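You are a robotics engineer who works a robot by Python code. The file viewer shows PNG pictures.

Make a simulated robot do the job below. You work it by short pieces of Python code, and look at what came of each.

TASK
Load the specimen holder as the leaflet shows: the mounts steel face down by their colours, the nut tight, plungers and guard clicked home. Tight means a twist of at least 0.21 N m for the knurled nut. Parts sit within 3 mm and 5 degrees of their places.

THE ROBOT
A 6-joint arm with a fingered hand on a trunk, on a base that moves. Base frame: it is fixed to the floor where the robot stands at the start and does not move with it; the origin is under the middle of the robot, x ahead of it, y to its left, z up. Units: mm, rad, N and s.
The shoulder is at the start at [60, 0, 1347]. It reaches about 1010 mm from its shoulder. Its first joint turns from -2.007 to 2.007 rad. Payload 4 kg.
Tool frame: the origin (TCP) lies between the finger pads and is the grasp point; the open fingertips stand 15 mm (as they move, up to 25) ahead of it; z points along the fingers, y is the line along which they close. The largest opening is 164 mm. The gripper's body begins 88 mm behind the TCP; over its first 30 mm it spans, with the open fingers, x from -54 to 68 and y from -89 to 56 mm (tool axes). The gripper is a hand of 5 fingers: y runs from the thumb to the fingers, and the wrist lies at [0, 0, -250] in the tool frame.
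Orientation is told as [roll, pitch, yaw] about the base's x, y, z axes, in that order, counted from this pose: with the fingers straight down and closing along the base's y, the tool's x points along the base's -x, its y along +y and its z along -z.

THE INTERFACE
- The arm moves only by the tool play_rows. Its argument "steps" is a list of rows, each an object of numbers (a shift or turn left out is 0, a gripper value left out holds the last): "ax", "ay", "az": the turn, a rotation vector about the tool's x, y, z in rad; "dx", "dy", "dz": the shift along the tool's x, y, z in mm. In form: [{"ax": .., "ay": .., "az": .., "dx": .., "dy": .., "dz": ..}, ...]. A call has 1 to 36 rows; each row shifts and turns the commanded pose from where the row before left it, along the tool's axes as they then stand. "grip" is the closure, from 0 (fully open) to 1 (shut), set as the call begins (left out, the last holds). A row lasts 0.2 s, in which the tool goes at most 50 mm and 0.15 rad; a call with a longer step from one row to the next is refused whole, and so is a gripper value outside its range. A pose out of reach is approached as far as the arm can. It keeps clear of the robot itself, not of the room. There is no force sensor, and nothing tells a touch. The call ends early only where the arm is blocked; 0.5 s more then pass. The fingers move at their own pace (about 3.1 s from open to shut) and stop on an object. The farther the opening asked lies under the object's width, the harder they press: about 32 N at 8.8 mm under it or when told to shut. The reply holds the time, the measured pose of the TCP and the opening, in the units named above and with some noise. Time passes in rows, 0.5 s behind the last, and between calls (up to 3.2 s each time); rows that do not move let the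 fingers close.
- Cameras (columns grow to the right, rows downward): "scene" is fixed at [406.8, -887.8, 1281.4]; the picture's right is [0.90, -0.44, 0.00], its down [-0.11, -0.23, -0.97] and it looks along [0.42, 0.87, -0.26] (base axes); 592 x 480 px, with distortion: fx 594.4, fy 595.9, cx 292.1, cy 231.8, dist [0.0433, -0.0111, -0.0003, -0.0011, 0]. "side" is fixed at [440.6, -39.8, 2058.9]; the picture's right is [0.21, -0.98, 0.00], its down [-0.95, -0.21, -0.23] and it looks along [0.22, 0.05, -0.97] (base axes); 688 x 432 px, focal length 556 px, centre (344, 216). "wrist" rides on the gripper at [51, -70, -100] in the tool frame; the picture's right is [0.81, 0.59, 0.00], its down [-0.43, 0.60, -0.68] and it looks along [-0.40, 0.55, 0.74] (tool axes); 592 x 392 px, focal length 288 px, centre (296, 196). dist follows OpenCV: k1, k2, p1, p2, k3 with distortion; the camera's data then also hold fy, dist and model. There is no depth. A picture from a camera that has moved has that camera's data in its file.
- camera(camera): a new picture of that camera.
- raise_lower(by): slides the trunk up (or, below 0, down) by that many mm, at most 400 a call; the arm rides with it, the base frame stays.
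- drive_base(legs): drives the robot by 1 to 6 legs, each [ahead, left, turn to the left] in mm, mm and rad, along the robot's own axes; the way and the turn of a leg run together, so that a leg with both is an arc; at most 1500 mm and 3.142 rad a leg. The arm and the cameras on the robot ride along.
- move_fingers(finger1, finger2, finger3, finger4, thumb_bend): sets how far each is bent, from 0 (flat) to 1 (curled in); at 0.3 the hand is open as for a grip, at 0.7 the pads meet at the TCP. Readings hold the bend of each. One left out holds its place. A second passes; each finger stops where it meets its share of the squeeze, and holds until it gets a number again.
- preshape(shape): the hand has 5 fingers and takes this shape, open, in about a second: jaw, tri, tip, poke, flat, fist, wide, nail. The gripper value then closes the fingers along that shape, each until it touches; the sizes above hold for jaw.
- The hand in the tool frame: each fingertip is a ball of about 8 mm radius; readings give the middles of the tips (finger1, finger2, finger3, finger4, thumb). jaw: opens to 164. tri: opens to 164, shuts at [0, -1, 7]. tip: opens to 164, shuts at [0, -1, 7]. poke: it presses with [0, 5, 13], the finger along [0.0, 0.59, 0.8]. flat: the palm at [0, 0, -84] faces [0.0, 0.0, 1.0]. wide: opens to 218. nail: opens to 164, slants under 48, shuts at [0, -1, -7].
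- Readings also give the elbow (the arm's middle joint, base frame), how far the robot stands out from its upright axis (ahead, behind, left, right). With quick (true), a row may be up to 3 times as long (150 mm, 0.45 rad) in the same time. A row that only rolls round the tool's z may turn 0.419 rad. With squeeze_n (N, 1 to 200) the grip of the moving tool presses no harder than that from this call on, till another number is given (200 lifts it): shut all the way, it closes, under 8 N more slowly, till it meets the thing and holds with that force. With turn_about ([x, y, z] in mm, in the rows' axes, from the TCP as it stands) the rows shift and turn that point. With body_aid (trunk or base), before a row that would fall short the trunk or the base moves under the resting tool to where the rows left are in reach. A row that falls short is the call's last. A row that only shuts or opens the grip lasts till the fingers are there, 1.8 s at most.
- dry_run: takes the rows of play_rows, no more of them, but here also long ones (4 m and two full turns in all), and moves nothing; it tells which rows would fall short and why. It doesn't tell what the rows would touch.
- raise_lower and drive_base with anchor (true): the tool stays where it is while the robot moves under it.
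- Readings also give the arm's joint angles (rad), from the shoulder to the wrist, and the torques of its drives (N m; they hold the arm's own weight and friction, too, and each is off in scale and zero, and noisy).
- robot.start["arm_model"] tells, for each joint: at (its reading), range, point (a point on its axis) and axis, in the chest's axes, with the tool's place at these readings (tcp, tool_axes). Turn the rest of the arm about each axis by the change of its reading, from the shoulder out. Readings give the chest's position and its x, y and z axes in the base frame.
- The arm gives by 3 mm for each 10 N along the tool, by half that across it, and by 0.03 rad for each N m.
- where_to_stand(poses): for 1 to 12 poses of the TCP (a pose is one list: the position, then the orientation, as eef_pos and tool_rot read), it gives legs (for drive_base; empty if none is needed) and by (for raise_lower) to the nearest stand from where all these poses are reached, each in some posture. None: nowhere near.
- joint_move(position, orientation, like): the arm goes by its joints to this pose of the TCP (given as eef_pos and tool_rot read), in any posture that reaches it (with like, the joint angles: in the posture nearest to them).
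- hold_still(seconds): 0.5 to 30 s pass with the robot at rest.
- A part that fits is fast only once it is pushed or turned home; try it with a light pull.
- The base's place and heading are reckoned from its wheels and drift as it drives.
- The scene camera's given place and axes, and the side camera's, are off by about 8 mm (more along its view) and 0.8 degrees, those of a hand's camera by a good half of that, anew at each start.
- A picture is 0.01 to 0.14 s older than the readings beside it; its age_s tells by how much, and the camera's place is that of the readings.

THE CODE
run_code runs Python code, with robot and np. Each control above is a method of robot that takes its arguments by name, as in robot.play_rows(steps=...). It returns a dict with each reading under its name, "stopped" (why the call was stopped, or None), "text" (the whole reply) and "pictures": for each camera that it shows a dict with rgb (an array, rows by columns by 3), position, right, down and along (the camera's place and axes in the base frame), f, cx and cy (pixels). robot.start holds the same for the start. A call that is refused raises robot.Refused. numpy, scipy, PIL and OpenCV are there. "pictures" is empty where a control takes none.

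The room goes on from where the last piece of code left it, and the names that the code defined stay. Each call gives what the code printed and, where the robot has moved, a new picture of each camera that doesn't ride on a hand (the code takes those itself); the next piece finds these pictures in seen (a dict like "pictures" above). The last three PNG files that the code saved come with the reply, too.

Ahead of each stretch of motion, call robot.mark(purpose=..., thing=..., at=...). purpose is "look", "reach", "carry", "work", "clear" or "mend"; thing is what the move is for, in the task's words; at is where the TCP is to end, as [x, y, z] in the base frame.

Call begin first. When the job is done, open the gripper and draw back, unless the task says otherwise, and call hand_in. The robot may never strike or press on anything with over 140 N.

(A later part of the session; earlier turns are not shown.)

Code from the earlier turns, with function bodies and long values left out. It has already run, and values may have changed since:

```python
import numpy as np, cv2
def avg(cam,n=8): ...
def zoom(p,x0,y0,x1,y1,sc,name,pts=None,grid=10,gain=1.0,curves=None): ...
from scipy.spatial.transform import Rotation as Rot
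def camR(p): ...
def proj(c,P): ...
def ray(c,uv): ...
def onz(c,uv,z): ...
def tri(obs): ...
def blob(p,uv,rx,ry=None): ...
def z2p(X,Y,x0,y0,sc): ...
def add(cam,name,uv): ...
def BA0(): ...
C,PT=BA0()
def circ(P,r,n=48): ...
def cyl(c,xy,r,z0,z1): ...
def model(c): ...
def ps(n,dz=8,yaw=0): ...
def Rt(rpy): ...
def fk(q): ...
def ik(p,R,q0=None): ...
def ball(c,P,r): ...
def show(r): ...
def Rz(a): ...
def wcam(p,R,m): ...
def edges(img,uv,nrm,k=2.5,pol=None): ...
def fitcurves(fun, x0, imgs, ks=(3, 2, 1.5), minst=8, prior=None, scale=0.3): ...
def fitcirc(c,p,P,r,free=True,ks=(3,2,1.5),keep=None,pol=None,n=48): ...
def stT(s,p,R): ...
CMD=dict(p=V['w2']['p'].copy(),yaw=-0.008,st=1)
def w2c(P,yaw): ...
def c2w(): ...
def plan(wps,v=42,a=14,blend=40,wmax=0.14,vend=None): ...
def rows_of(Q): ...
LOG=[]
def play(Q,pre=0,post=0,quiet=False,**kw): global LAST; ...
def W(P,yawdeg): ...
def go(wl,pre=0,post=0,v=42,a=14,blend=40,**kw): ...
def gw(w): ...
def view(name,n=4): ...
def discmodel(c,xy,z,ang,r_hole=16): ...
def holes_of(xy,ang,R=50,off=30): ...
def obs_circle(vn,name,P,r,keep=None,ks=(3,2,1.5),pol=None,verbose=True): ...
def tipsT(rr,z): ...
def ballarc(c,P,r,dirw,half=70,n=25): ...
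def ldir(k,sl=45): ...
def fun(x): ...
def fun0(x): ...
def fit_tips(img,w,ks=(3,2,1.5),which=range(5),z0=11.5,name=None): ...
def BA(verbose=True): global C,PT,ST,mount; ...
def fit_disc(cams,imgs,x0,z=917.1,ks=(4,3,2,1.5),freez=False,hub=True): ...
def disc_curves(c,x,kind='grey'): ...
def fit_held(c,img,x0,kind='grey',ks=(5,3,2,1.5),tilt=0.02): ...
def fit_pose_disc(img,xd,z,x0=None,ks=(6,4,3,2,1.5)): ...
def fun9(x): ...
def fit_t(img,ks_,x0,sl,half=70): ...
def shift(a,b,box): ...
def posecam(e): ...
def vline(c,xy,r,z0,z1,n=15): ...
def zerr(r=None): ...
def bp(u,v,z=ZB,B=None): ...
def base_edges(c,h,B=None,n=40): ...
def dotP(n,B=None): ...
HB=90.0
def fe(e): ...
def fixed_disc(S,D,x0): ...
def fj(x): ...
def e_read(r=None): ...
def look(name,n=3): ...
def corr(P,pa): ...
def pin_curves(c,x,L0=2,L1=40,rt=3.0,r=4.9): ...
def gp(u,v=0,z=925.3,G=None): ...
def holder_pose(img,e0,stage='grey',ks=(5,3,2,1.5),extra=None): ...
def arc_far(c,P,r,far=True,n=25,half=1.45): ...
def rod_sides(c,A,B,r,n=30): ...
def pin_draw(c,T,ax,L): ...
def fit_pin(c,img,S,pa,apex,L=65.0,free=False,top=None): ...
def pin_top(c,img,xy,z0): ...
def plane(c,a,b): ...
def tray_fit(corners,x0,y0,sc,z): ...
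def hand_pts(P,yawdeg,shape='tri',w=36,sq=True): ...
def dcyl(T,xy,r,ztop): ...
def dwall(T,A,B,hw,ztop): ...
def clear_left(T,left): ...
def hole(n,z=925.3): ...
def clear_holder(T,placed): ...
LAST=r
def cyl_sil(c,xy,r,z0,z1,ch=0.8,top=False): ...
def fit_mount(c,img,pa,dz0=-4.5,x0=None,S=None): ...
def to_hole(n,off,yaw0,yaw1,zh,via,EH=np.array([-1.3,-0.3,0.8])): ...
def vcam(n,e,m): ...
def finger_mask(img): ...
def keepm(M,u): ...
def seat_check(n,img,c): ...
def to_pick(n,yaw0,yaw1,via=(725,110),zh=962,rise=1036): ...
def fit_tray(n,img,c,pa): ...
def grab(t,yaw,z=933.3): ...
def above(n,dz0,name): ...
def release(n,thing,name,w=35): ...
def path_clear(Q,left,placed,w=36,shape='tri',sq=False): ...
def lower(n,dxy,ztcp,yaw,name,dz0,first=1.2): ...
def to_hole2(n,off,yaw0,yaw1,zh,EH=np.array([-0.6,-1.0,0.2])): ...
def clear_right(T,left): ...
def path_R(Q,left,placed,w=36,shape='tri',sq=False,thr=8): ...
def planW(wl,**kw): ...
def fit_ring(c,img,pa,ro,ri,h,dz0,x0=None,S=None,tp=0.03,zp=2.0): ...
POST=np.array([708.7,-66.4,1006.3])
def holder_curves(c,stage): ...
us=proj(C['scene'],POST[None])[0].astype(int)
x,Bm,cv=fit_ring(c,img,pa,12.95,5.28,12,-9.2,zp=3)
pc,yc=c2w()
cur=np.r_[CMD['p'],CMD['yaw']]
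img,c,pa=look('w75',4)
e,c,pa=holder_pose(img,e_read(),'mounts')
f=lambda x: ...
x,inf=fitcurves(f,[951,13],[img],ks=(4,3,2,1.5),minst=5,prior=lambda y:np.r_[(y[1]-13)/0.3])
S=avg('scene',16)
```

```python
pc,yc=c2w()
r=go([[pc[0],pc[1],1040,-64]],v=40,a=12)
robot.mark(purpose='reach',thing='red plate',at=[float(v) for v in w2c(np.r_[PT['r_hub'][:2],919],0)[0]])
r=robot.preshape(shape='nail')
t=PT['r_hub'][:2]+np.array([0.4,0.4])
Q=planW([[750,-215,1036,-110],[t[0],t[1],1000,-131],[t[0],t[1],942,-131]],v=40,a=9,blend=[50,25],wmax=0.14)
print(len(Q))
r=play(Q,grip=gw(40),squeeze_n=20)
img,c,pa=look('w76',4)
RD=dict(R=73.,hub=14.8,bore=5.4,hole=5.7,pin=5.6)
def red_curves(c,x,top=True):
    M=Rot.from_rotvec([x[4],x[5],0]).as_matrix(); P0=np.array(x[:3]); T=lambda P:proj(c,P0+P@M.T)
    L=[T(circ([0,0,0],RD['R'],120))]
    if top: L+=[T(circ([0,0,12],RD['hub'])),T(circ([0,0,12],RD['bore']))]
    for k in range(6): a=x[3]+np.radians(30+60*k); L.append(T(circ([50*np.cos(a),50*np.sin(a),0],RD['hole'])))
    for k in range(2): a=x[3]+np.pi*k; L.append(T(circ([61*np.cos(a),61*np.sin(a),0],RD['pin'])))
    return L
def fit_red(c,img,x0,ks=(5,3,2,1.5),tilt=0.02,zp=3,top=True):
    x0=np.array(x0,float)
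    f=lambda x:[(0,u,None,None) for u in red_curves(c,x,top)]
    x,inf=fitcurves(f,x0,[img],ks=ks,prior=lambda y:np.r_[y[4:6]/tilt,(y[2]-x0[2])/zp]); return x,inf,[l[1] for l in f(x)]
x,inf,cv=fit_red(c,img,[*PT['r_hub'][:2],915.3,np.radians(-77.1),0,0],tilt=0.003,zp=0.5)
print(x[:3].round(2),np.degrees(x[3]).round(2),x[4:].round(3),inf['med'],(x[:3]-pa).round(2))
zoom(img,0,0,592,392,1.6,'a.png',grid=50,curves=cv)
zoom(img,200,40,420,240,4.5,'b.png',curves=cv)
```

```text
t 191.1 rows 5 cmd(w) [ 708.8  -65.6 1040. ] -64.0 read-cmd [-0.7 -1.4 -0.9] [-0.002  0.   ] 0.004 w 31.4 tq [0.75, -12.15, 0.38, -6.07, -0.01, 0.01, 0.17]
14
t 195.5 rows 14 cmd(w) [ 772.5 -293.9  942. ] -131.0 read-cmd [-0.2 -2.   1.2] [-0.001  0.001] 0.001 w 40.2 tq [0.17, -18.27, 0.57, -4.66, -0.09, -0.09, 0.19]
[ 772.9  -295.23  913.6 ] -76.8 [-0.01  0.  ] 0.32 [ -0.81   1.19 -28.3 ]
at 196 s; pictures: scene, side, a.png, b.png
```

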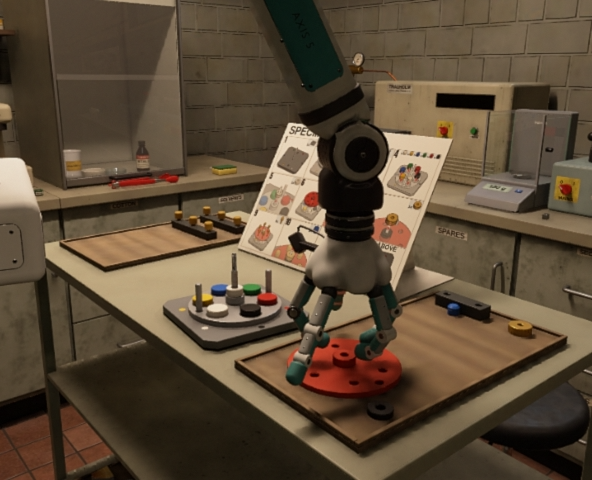

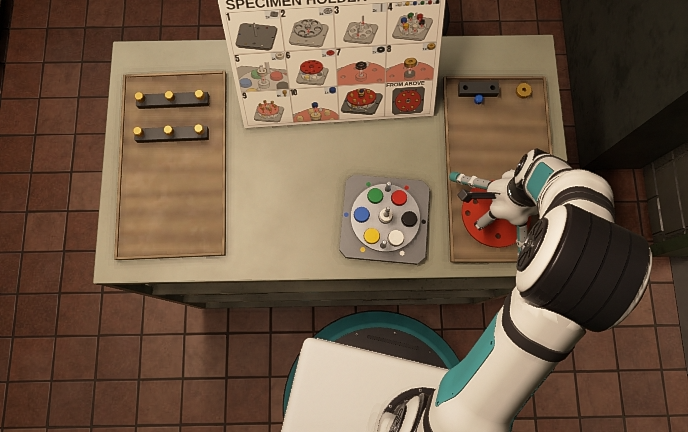

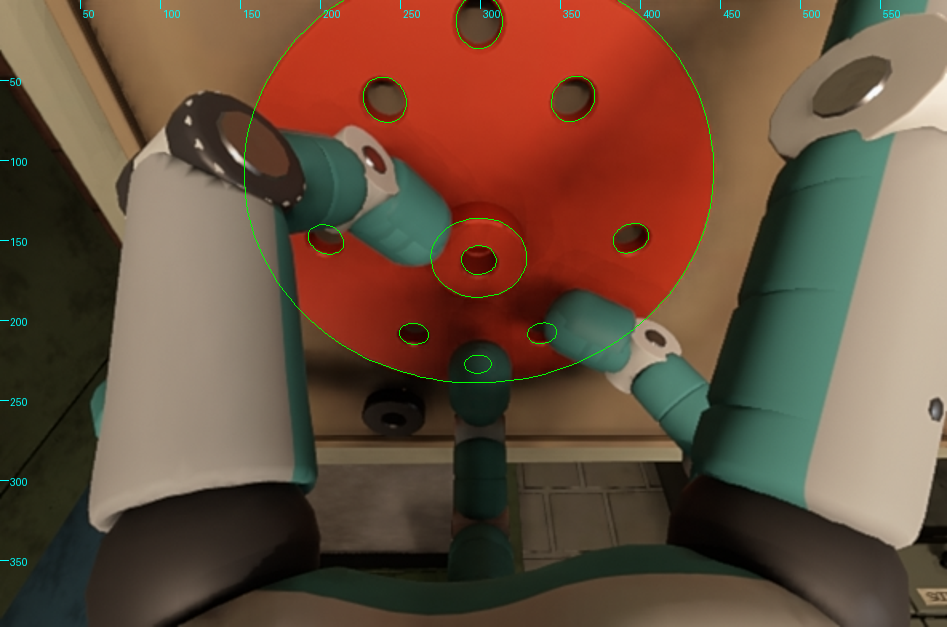

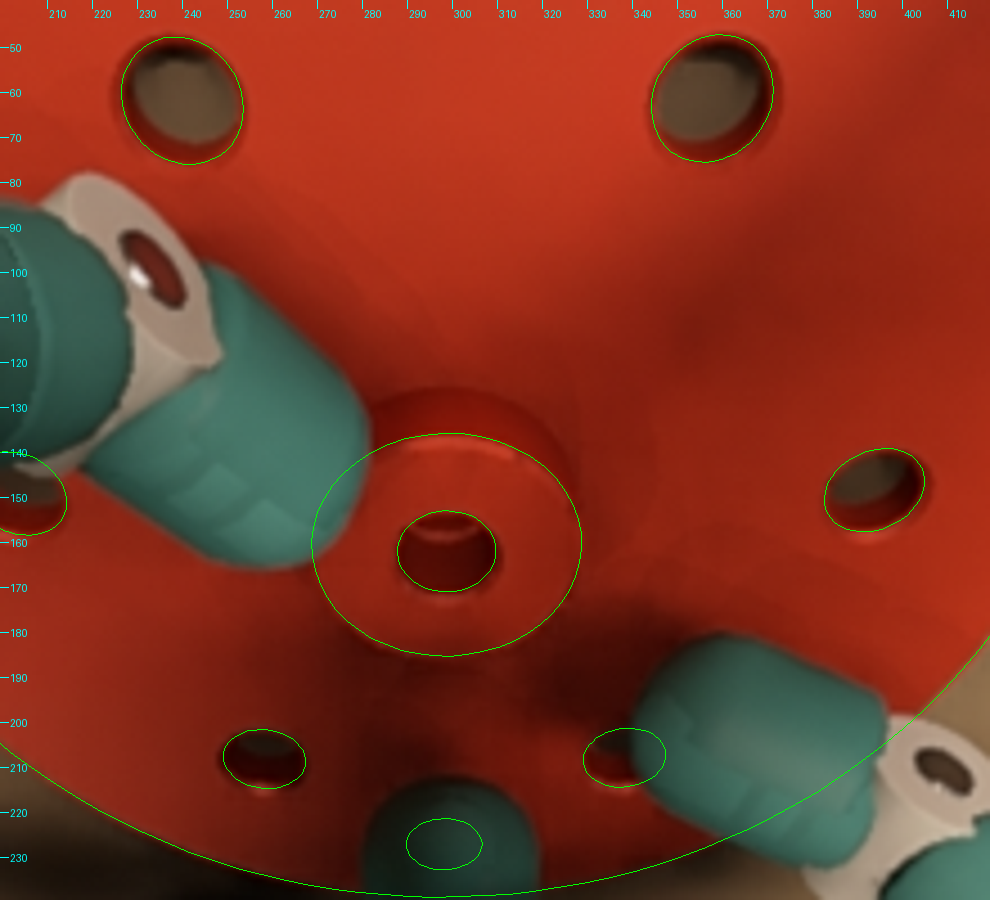

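```python
def red_curves(c,x,top=True,D=None):
    D=D or RD
    M=Rot.from_rotvec([x[4],x[5],0]).as_matrix(); P0=np.array(x[:3]); T=lambda P:proj(c,P0+P@M.T)
    L=[T(circ([0,0,-0.5],D['R'],120))]
    if top: L+=[T(circ([0,0,11.3],D['bore']))]
    for k in range(6): a=x[3]+np.radians(30+60*k); L.append(T(circ([50*np.cos(a),50*np.sin(a),-0.7],D['hole'])))
    for k in range(2): a=x[3]+np.pi*k; L.append(T(circ([61*np.cos(a),61*np.sin(a),-0.7],D['pin'])))
    return L
f=lambda y:[(0,u,None,None) for u in red_curves(c,[y[0],y[1],y[2],y[3],y[8],y[9]],D=dict(R=y[4],bore=y[5],hole=y[6],pin=y[7]))]
y,inf=fitcurves(f,[*PT['r_hub'][:2],915.3,np.radians(-77.1),72.5,5.4,5.7,5.6,0,0],[img],ks=(5,3,2,1.5),prior=lambda y:np.r_[y[8:]/0.004,(y[2]-915.3)/0.7]); print(y.round(3),np.degrees(y[3]),inf['med'],(y[:3]-pa).round(2))
RD.update(R=y[4],bore=y[5],hole=y[6],pin=y[7])
r=go([[772.2,-293.3,926,-131],[772.2,-293.3,918.6,-131]],v=8,a=4,blend=3)
img,c,pa=look('w77',3)
x,inf,cv=fit_red(c,img,[*PT['r_hub'][:2],915.3,np.radians(-77.1),0,0],tilt=0.003,zp=1)
print(x[:3].round(2),np.degrees(x[3]).round(2),x[4:].round(3),inf['med'],(x[:3]-pa).round(2),LAST['fingertips'])
zoom(img,200,80,420,260,4.5,'b.png',curves=cv)
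```

```text
[ 7.72877e+02 -2.95294e+02  9.14391e+02 -1.34100e+00  7.29620e+01
  5.56400e+00  5.42400e+00  5.39700e+00 -2.00000e-03  4.00000e-03] -76.80595285053255 0.13 [ -0.84   1.13 -27.51]
t 197.0 rows 5 cmd(w) [ 772.2 -293.3  918.6] -131.0 read-cmd [-0.1 -2.   3.3] [0.001 0.001] -0.001 w 40.2 tq [0.36, -14.88, 0.41, -3.69, -0.07, -0.16, 0.18]
[ 773.44 -295.88  915.67] -76.84 [-0.002  0.005] 0.15 [-0.08 -0.06 -4.93] [[114.0, -36.9, -10.8], [16.4, 22.2, -7.2], [-16.1, 22.0, -8.6], [-113.2, -36.5, -11.0], [-0.5, -28.1, -7.9]]
at 197 s; pictures: scene, side, b.png
```

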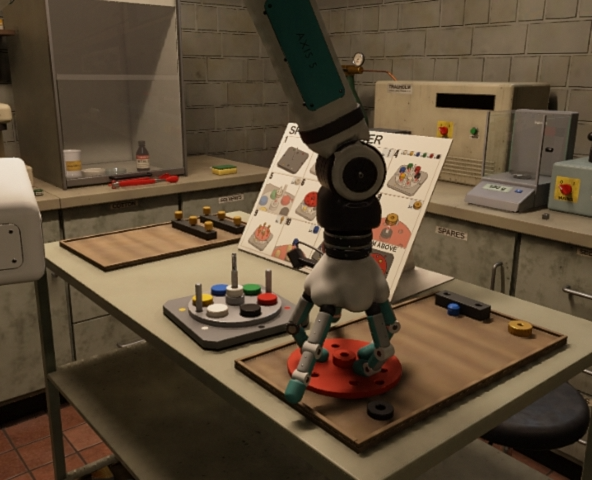

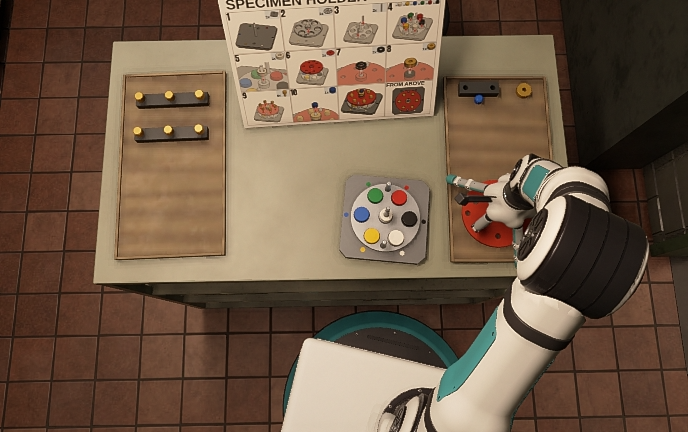

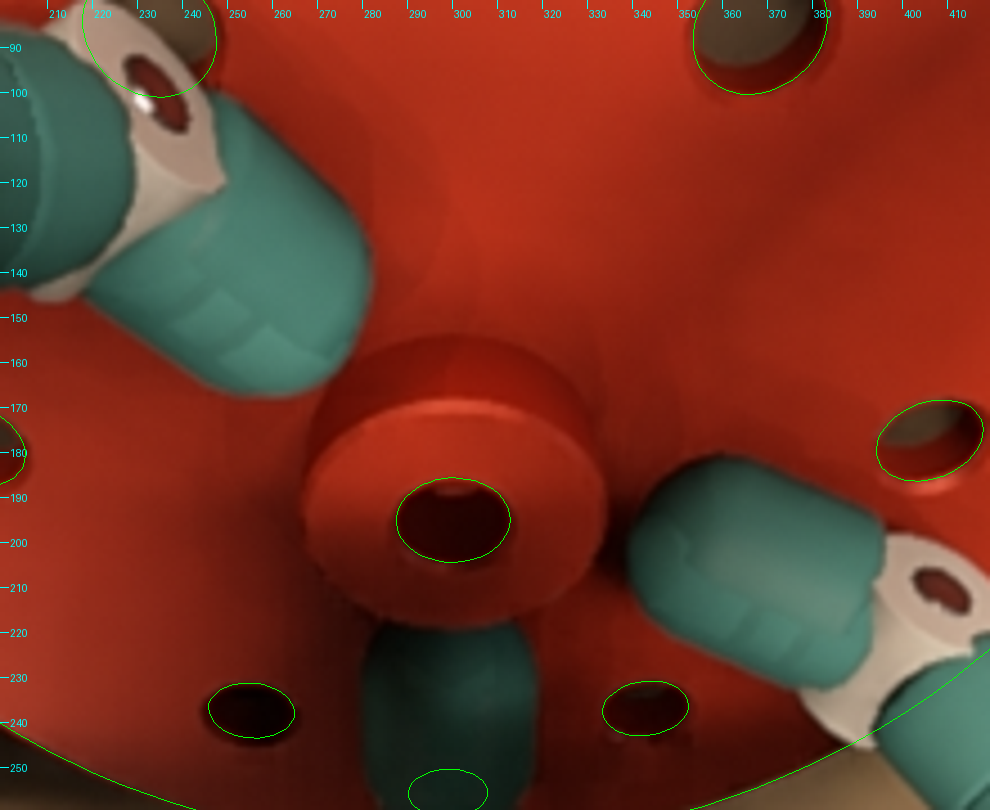

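```python
cur=np.r_[CMD['p'],CMD['yaw']]
r=play([cur],post=5,grip=1.0,squeeze_n=20)
print(LAST['fingertips'])
img,c,pa=look('w78',2)
x,inf,cv=fit_red(c,img,[*pa[:2],915.5,np.radians(-77.1),0,0],tilt=0.01,zp=1)
print(x[:3].round(2),np.degrees(x[3]).round(2),x[4:].round(3),inf['med'],(x[:3]-pa).round(2))
if r['grip_width']>15:
    robot.mark(purpose='carry',thing='red plate',at=[float(v) for v in w2c(np.r_[POST[:2],965],0)[0]])
    r=go([[772.2,-293.3,936,-131]],v=5,a=2.5)
    print(LAST['fingertips'])
    img,c,pa=look('w79',3)
    x,inf,cv=fit_red(c,img,[*pa[:2],pa[2]-6,np.radians(-77.1),0,0],tilt=0.02,zp=4,ks=(8,5,3,2,1.5))
    print(x[:3].round(2),np.degrees(x[3]).round(2),x[4:].round(3),inf['med'],(x[:3]-pa).round(2))
zoom(img,0,0,592,392,1.6,'a.png',grid=50,curves=cv)
```

```text
t 198.7 rows 6 cmd(w) [ 772.2 -293.3  918.6] -131.0 read-cmd [ 0.2 -1.9  0.5] [-0.001  0.001] 0.001 w 24.9 tq [0.27, -17.23, 0.7, -3.34, -0.09, 0.11, 0.25]
[[102.0, -32.5, -1.4], [12.1, 14.2, -8.6], [-10.8, 14.2, -8.8], [-102.5, -33.0, -1.8], [0.4, -17.4, -10.2]]
[ 772.34 -294.67  914.67] -76.97 [0.    0.007] 0.16 [-1.48  1.06 -3.13]
t 200.4 rows 6 cmd(w) [ 772.2 -293.3  936. ] -131.0 read-cmd [-0.3 -1.4  1.2] [ 0.001 -0.002] 0.002 w 22.3 tq [0.6, -19.32, 0.51, -5.75, -0.04, -0.03, 0.17]
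[[100.0, -32.8, 0.5], [10.1, 13.3, -9.3], [-10.8, 14.2, -8.8], [-97.2, -31.4, 2.5], [0.2, -16.6, -9.3]]
[ 772.54 -294.87  932.58] -77.65 [0.005 0.006] 0.18 [-0.77  0.35 -3.32]
at 200 s; pictures: scene, side, a.png
```

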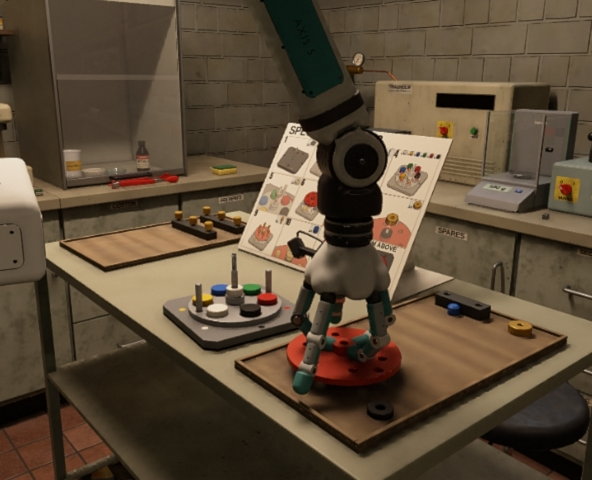

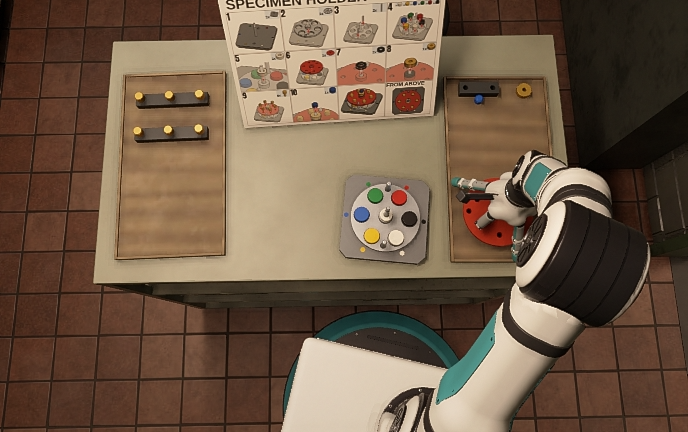

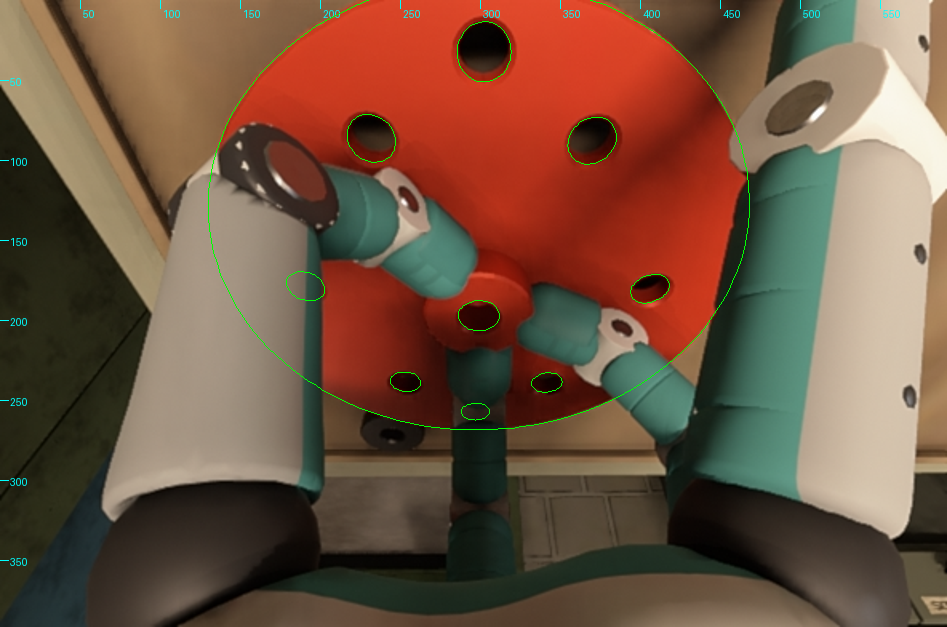

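```python
t=POST[:2]-np.array([-0.4,-0.75])-np.array([-0.3,-0.3])
Q=planW([[768,-280,1000,-120],[745,-195,1036,-85],[t[0],t[1],1036,-46.2],[t[0],t[1],1023.5,-46.2]],v=42,a=8,blend=[40,50,8],wmax=0.135)
print(len(Q))
r=play(Q)
img,c,pa=look('w80',4)
x,inf,cv=fit_red(c,img,[*pa[:2],pa[2]-3.5,np.radians(7.2),0,0],tilt=0.02,zp=4,ks=(8,5,3,2,1.5))
print(x[:3].round(2),np.degrees(x[3]).round(2),x[4:].round(3),inf['med'],(x[:3]-pa).round(2))
zoom(img,0,0,592,392,1.6,'a.png',grid=50,curves=cv)
S=avg('scene',16)
zoom(S,us[0]-60,us[1]-40,us[0]+60,us[1]+60,8,'b.png',gain=1.4,curves=red_curves(C['scene'],x))
```

```text
17
t 204.1 rows 17 cmd(w) [ 709.4  -65.4 1023.5] -46.2 read-cmd [-1.6 -0.5 -1.5] [-0.004  0.001] -0.003 w 19.8 tq [0.73, -15.34, 0.58, -6.29, -0.01, -0.15, 0.16]
[ 708.26  -66.23 1017.99] 7.22 [-0.003  0.001] 0.66 [-0.91  0.16 -2.72]
at 204 s; pictures: scene, side, a.png, b.png
```

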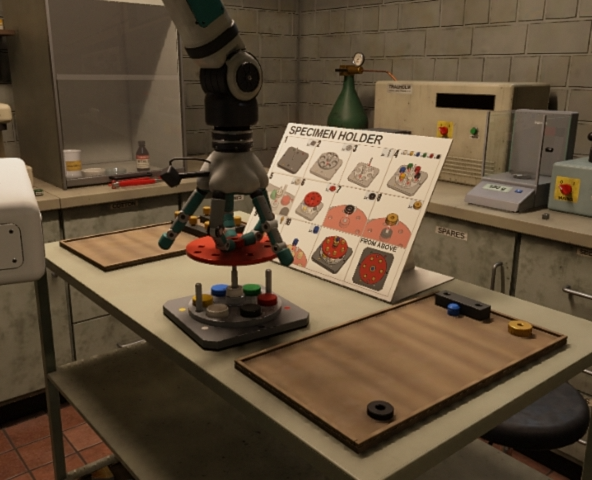

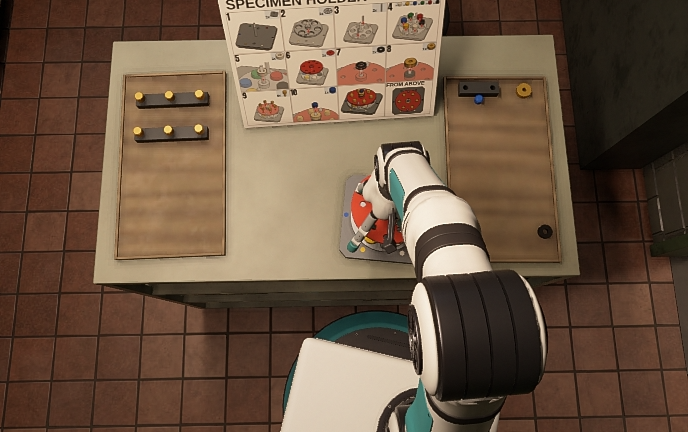

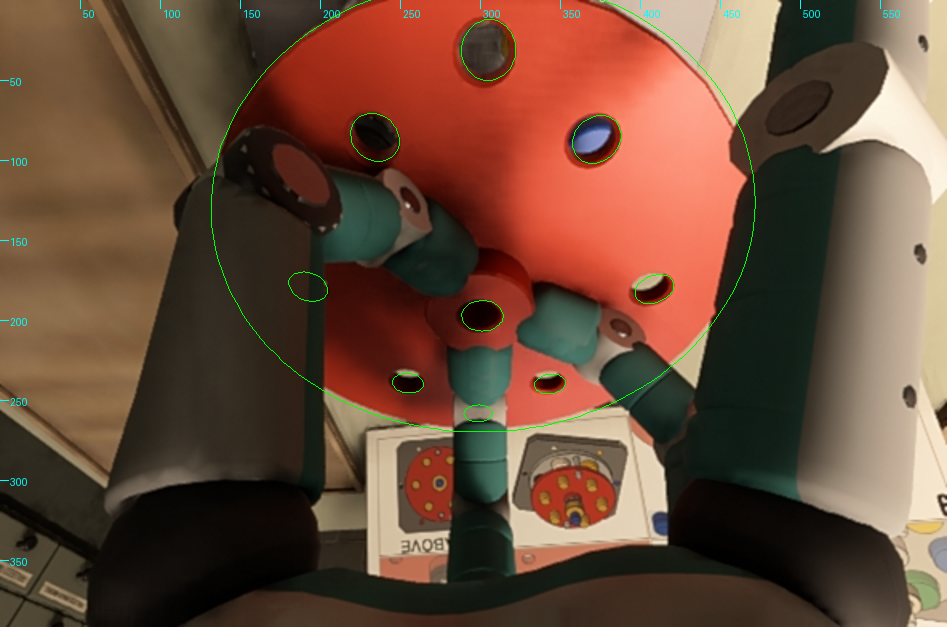

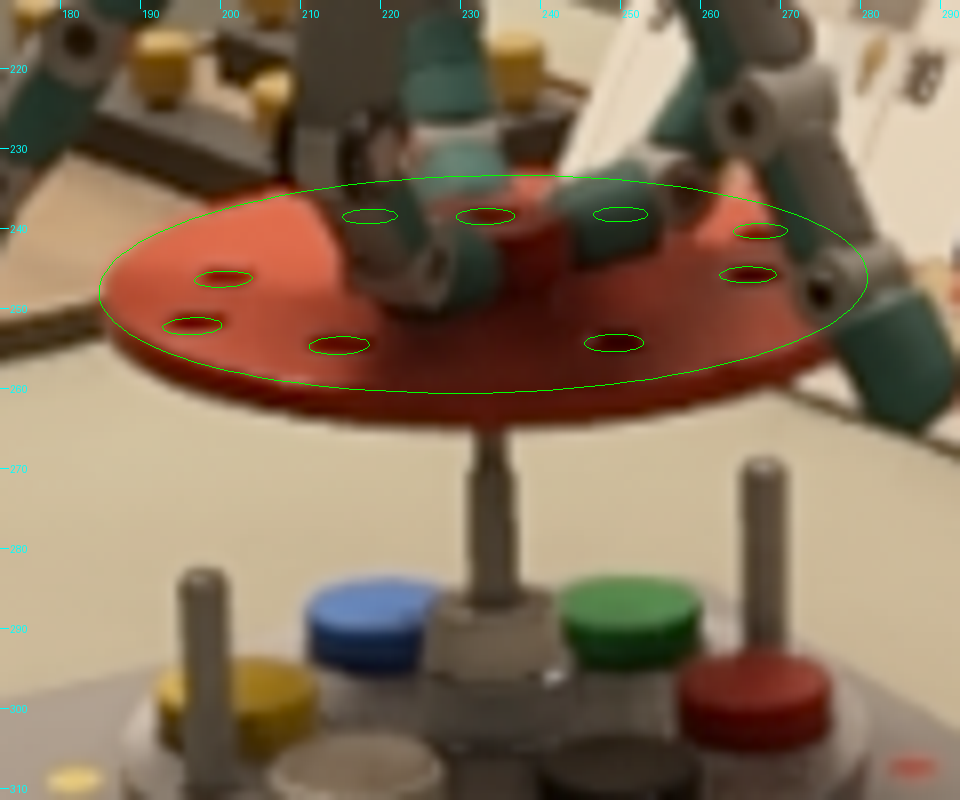

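```python
D=avg('side',12)
def red_sil(c,x):
    M=Rot.from_rotvec([x[4],x[5],0]).as_matrix(); cc=dict(c); cc['R']=M.T@c['R']; cc['t']=M.T@(c['t']-np.array(x[:3]))
    return cyl_sil(cc,[0,0],RD['R'],-8,0)
def red_joint(img,S,D,x0,e0):
    def f(y):
        x,e=y[:6],y[6:]; c=posecam(e)
        L=[(0,u,None,None) for u in red_curves(c,x)]
        n1=len(L)
        L+=[(0,u,None,None) for u in base_edges(c,HB,n=120)[2:]]
        L+=[(1,u,None,None) for u in red_curves(C['scene'],x)[1:]+red_sil(C['scene'],x)]
        L+=[(2,u,None,None) for u in red_curves(C['side'],x)[:1]]
        return L
    y0=np.r_[x0,e0]
    y,inf=fitcurves(f,y0,[img,S,D],ks=(3,2,1.5,1.5),minst=8,prior=lambda y:np.r_[y[4:6]/0.02,(y[6:]-e0)/[1.5,1.5,1.5,.002,.002,.005]])
    print('plate',y[:3].round(2),np.degrees(y[3]).round(2),y[4:6].round(3),'e',y[6:9].round(2),y[9:].round(4),'read',e0[:3].round(1),inf['med'],'rel',(y[:3]-c2w()[0]-y[6:9]).round(2))
    return y,f(y)
x,inf,cv=fit_red(c,img,[*(pa[:2]+[-0.4,-0.7]),pa[2]-3.5,np.radians(7.2),0,0],tilt=0.02,zp=4,ks=(3,2,1.5,1.5))
print(x[:3].round(2),np.degrees(x[3]).round(2),x[4:].round(3),inf['med'],(x[:3]-pa).round(2))
y,L=red_joint(img,S,D,x,e_read())
zoom(img,120,0,480,280,2.8,'a.png',grid=50,curves=[l[1] for l in L if l[0]==0])
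zoom(D,330,165,440,270,8,'c.png',curves=[l[1] for l in L if l[0]==2])
zoom(S,us[0]-60,us[1]-40,us[0]+60,us[1]+60,8,'b.png',gain=1.4,curves=[l[1] for l in L if l[0]==1])
```

```text
[ 708.89  -66.72 1016.98] 7.39 [-0.011 -0.009] 0.43 [-0.28 -0.34 -3.73]
plate [ 708.47  -69.45 1019.32] 5.51 [ 0.006 -0.002] e [-0.59 -3.87 -0.47] [ 0.0155  0.006  -0.0309] read [-0.2 -1.  -2.8] 0.38 rel [-0.34 -0.23 -3.71]
at 204 s; pictures: a.png, c.png, b.png
```

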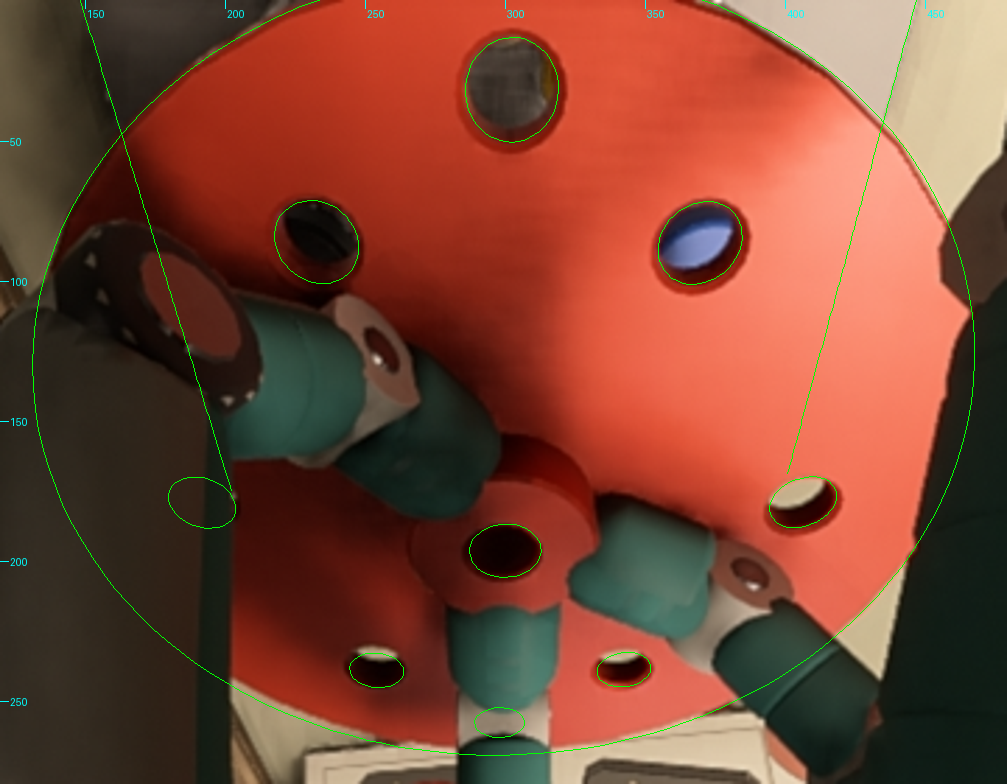

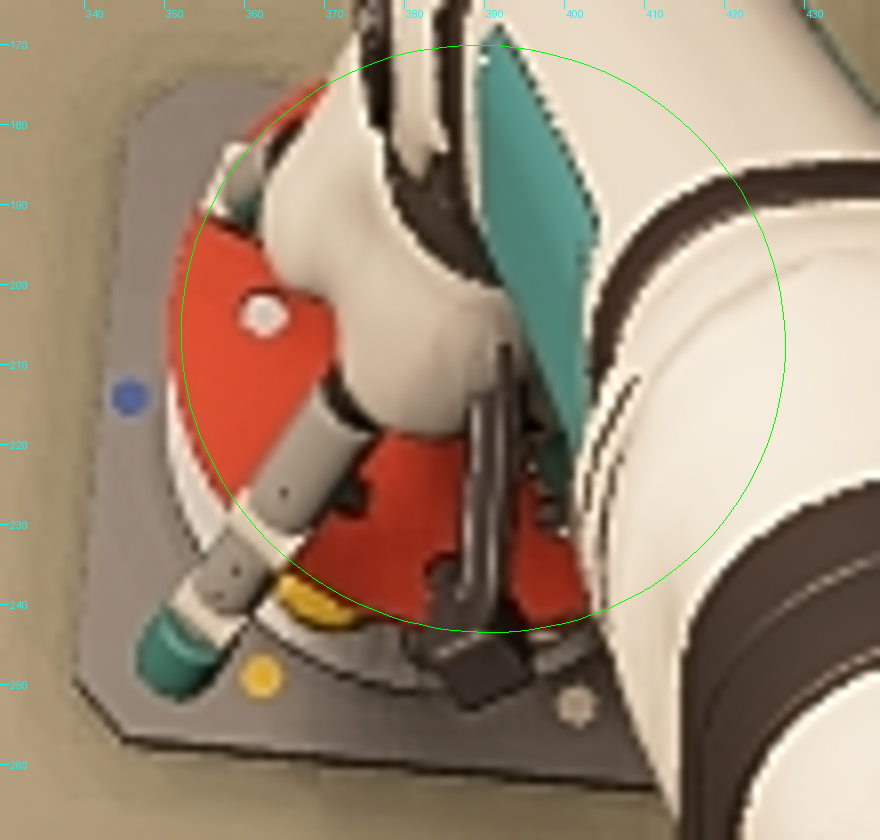

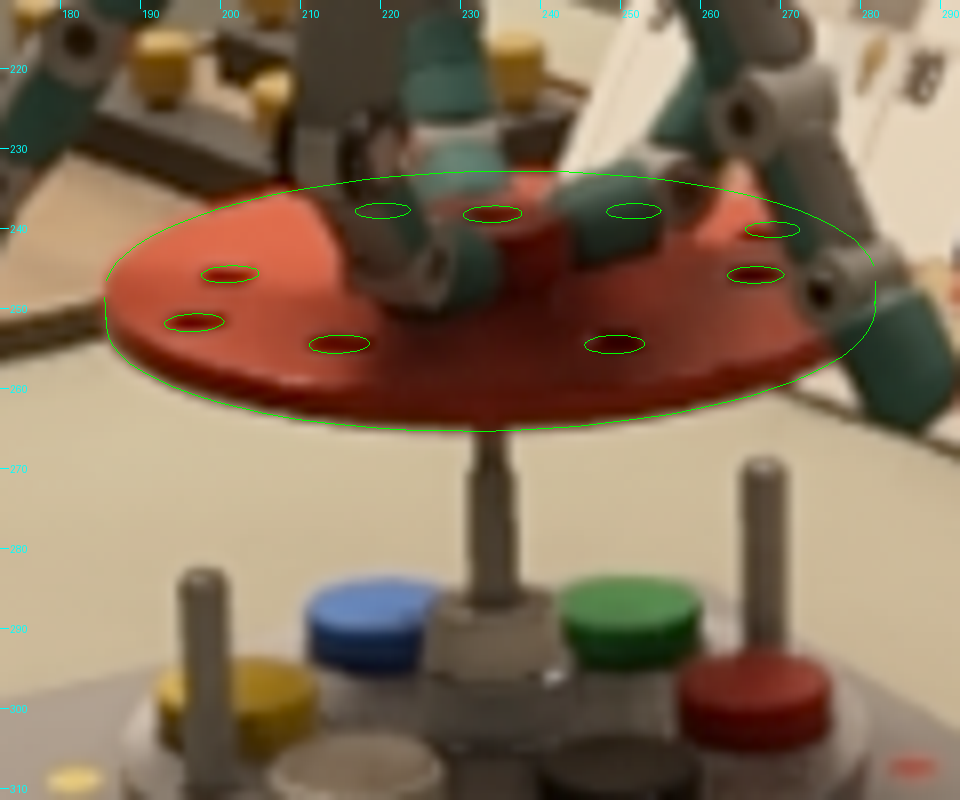

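```python
def redimg(p):
    a=p['rgb'].astype(float); l=(a/255)**2.2; v=np.clip((a[...,0]-0.5*(a[...,1]+a[...,2])-25)*2,0,255)
    return np.dstack([v]*3)
Sr,Dr=redimg(S),redimg(D)
def inbox(u,bs): return np.any([(u[:,0]>b[0])&(u[:,0]<b[2])&(u[:,1]>b[1])&(u[:,1]<b[3]) for b in bs],0)
def f(y):
    x=np.r_[y[:4],y[4:6]]
    L=[(0,u,inbox(u,[(180,250,275,270),(180,238,200,260)]),None) for u in red_sil(C['scene'],x)]
    rc=red_curves(C['scene'],x)
    L+=[(0,u,inbox(u,[(190,243,272,258),(228,235,239,242)]),None) for u in rc[1:]]
    rs=red_curves(C['side'],x)
    L+=[(1,rs[0],inbox(rs[0],[(345,193,358,226),(361,172,370,180),(366,234,381,245)]),None)]
    L+=[(1,u,inbox(u,[(357,199,368,209)]),None) for u in rs[2:]]
    return L
y,inf=fitcurves(f,x,[S,D],ks=(2,1.5,1.5),minst=6,prior=lambda y:np.r_[y[4:6]/0.02])
print(y[:3].round(2),np.degrees(y[3]).round(2),y[4:].round(3),inf['med'],inf['n'])
L=f(y)
zoom(D,330,165,440,270,8,'c.png',curves=[l[1] for l in L if l[0]==1])
zoom(S,us[0]-60,us[1]-40,us[0]+60,us[1]+60,8,'b.png',gain=1.4,curves=[l[1] for l in L if l[0]==0])
# base edges in the wrist picture with translation only
def f2(t):
    e=e_read(); e[:2]=t[:2]; e[2]=t[2]; return [(0,u,inbox(u,[(100,2,170,35),(420,2,470,38)]),None) for u in base_edges(posecam(e),HB,n=200)[2:]]
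t_,inf=fitcurves(f2,e_read()[:3],[img],ks=(5,3,2),minst=4,prior=lambda t:(t-e_read()[:3])/[0.5,5,1]); print('e from base edges',t_,inf['med'],inf['n'])
```

```text
[ 708.76  -66.51 1018.35] 7.72 [0.009 0.009] 0.23 428
e from base edges [-0.22638859  0.20852502 -0.78708792] 0.1 51
at 204 s; pictures: c.png, b.png
```

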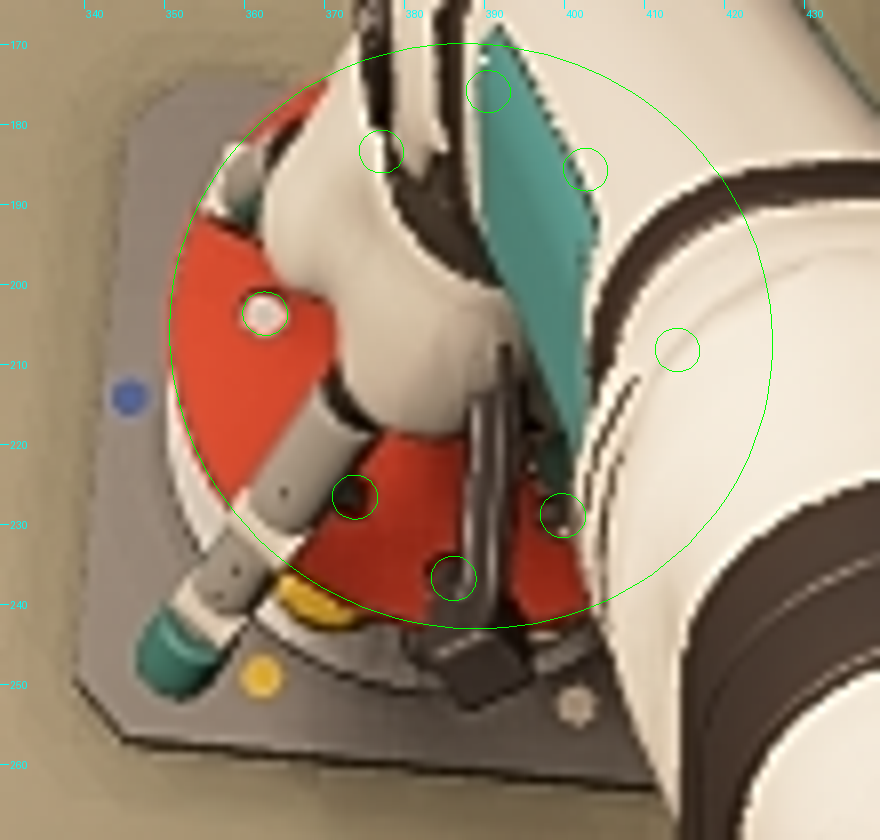

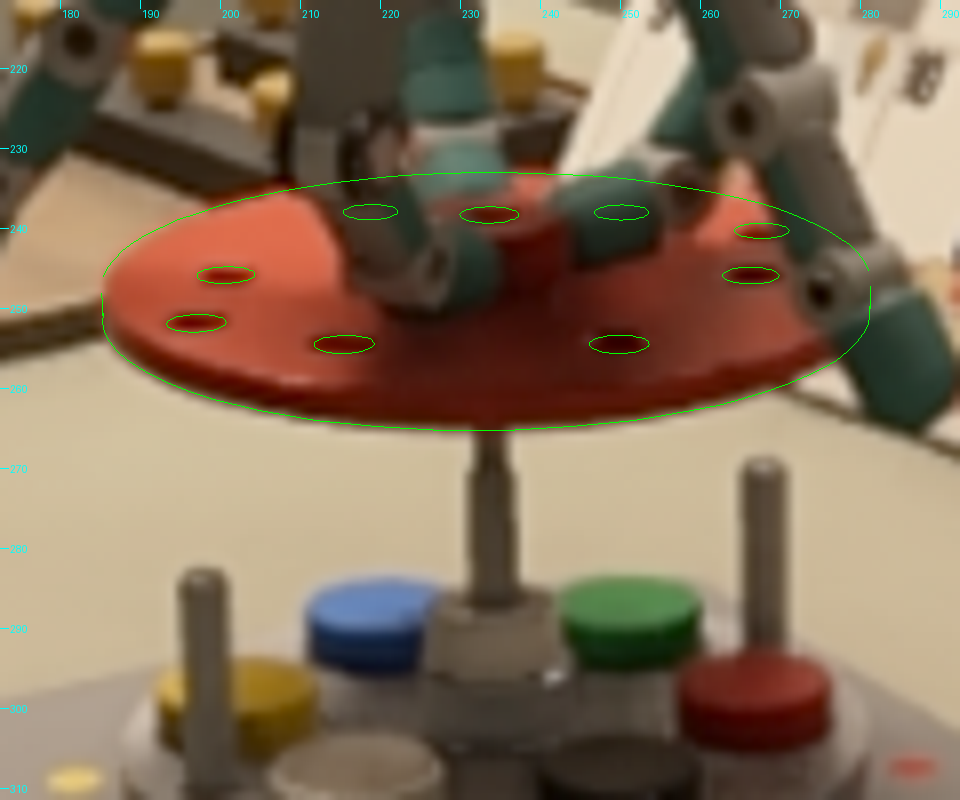

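```python
pc,yc=c2w()
r=go([[pc[0]+0.5,pc[1]+0.2,1017,-46.3],[pc[0]+0.5,pc[1]+0.2,984.5,-46.3]],v=6,a=2.5,blend=2)
img,c,pa=look('w81',4)
x,inf,cv=fit_red(c,img,[*(pa[:2]+[-0.3,-0.3]),pa[2]-3.7,np.radians(7.2),0,0],tilt=0.02,zp=4,ks=(3,2,1.5,1.5))
print(x[:3].round(2),np.degrees(x[3]).round(2),x[4:].round(3),inf['med'],(x[:3]-pa).round(2))
zoom(img,120,0,480,280,2.8,'a.png',grid=50,curves=cv)
zoom(img,270,0,340,70,12,'c.png',gain=1.6,curves=[proj(c,circ(gp(-61,0,969.2),4.2,32))])
S=avg('scene',16)
zoom(S,us[0]-60,us[1]-20,us[0]+60,us[1]+70,8,'b.png',gain=1.4)
```

```text
t 206.2 rows 9 cmd(w) [709.9 -65.1 984.5] -46.3 read-cmd [-2.9  0.1  1.2] [-0.004  0.001] -0.001 w 19.9 tq [0.54, -15.72, 0.56, -5.87, 0.03, -0.12, 0.14]
[708.22 -65.9  979.94] 7.26 [0.001 0.003] 0.32 [-0.16 -0.3  -4.47]
at 206 s; pictures: scene, side, a.png, c.png, b.png
```

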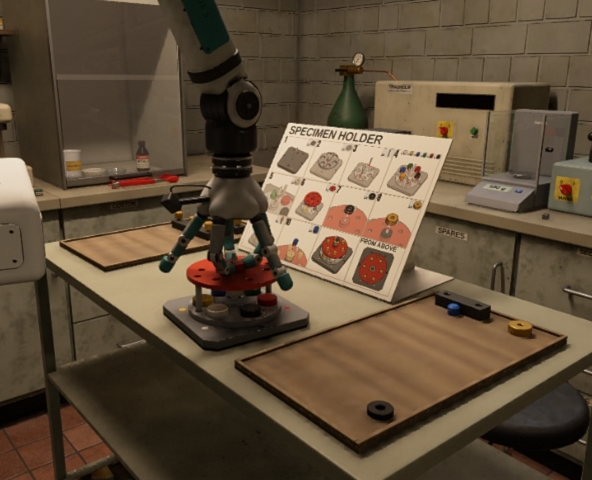

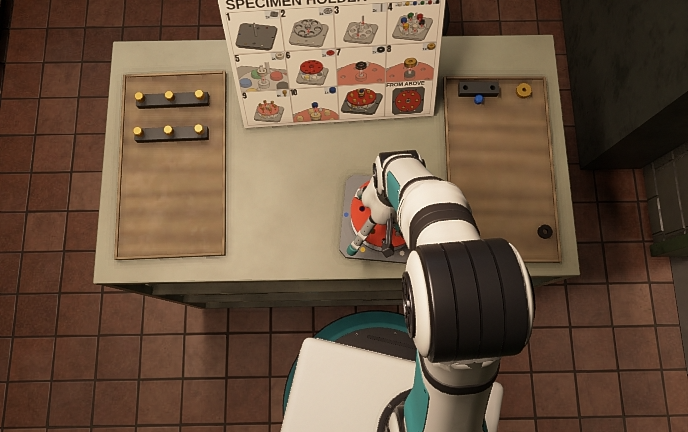

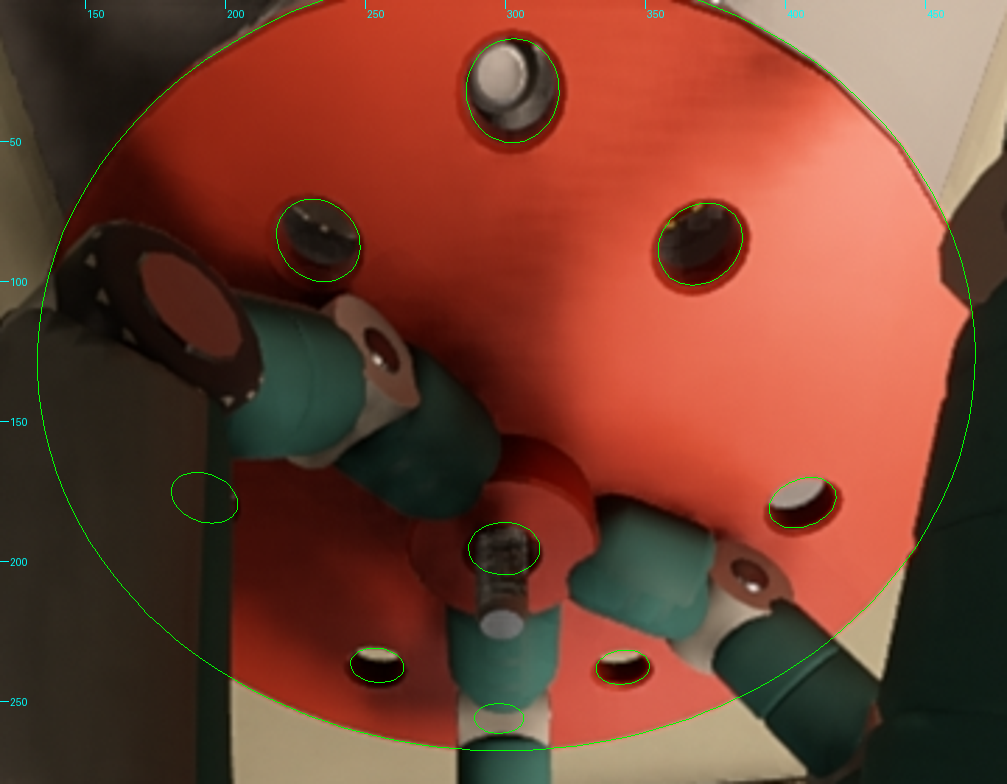

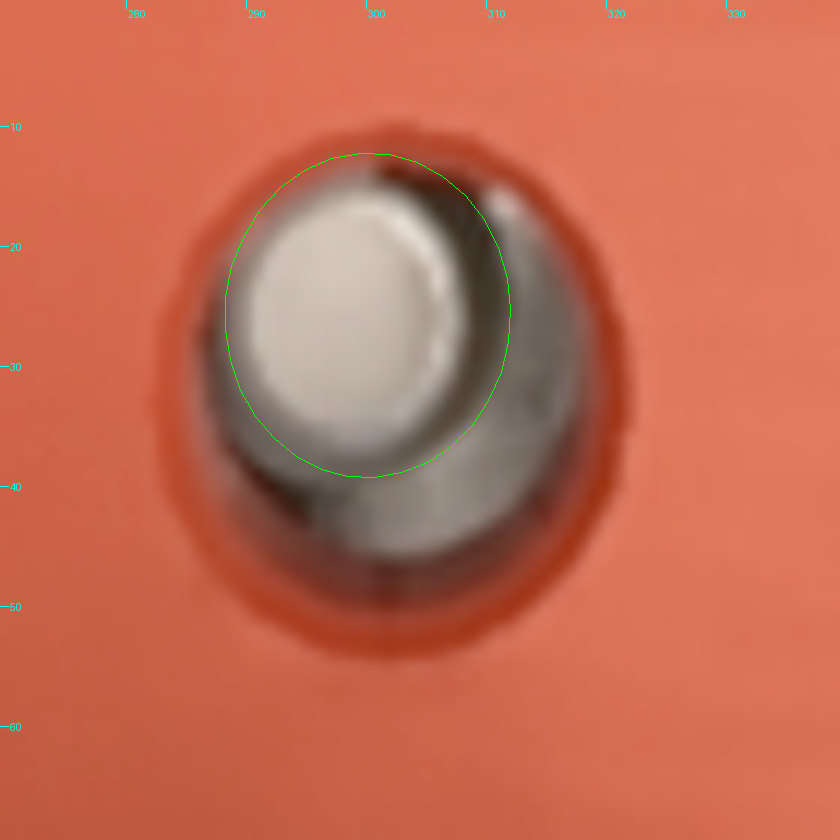

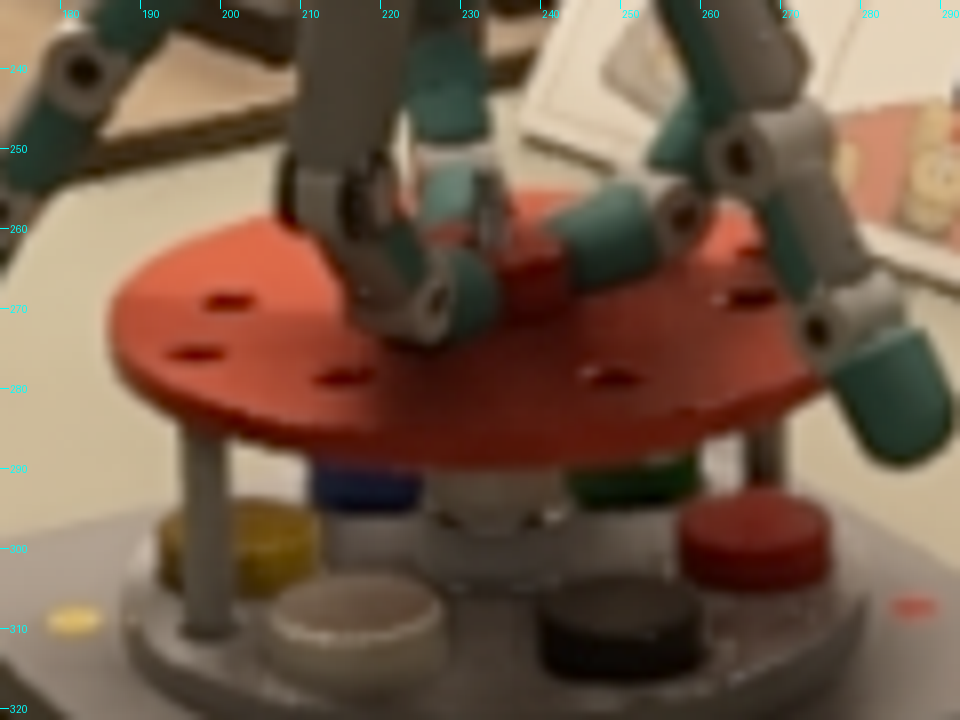

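```python
pc,yc=c2w()
r=go([[pc[0],pc[1]-0.35,983.3,-45.55],[pc[0],pc[1]-0.35,976,-45.55]],v=3,a=2,blend=0.5)
img,c,pa=look('w82',3)
x,inf,cv=fit_red(c,img,[*(pa[:2]+[-0.3,-0.3]),pa[2]-4.5,np.radians(7.9),0,0],tilt=0.02,zp=4,ks=(3,2,1.5,1.5))
print(x[:3].round(2),np.degrees(x[3]).round(2),x[4:].round(3),inf['med'],(x[:3]-pa).round(2))
zoom(img,270,0,340,70,12,'c.png',gain=1.6)
if abs(x[4])<0.03 and abs(x[5])<0.03 and zerr()<2.6:
    pc,yc=c2w()
    r=go([[pc[0],pc[1],963.0,-45.55]],v=4,a=2)
    img,c,pa=look('w83',3)
    x,inf,cv=fit_red(c,img,[*(pa[:2]+[-0.3,-0.3]),pa[2]-4.5,np.radians(7.9),0,0],tilt=0.02,zp=4,ks=(3,2,1.5,1.5))
    print(x[:3].round(2),np.degrees(x[3]).round(2),x[4:].round(3),inf['med'],(x[:3]-pa).round(2))
zoom(img,120,0,480,280,2.8,'a.png',grid=50)
S=avg('scene',16)
zoom(S,us[0]-60,us[1]-20,us[0]+60,us[1]+70,8,'b.png',gain=1.4)
```

```text
t 207.3 rows 5 cmd(w) [709.9 -65.5 976. ] -45.6 read-cmd [-2.1  0.1  0.2] [-0.005  0.   ] 0.0 w 19.9 tq [0.48, -17.16, 0.5, -6.26, -0.21, -0.69, 0.2]
[708.94 -66.29 970.47] 8.1 [0.004 0.002] 0.24 [-0.24 -0.39 -4.45]
t 208.7 rows 6 cmd(w) [709.9 -65.5 963. ] -45.5 read-cmd [-2.  -1.3  1.8] [-0.005 -0.001] 0.0 w 19.9 tq [0.73, -15.9, 0.55, -5.62, -0.28, -0.43, 0.22]
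[709.03 -67.47 959.01] 8.27 [-0.002 -0.003] 0.33 [-0.26 -0.17 -4.51]
at 209 s; pictures: scene, side, c.png, a.png, b.png
```

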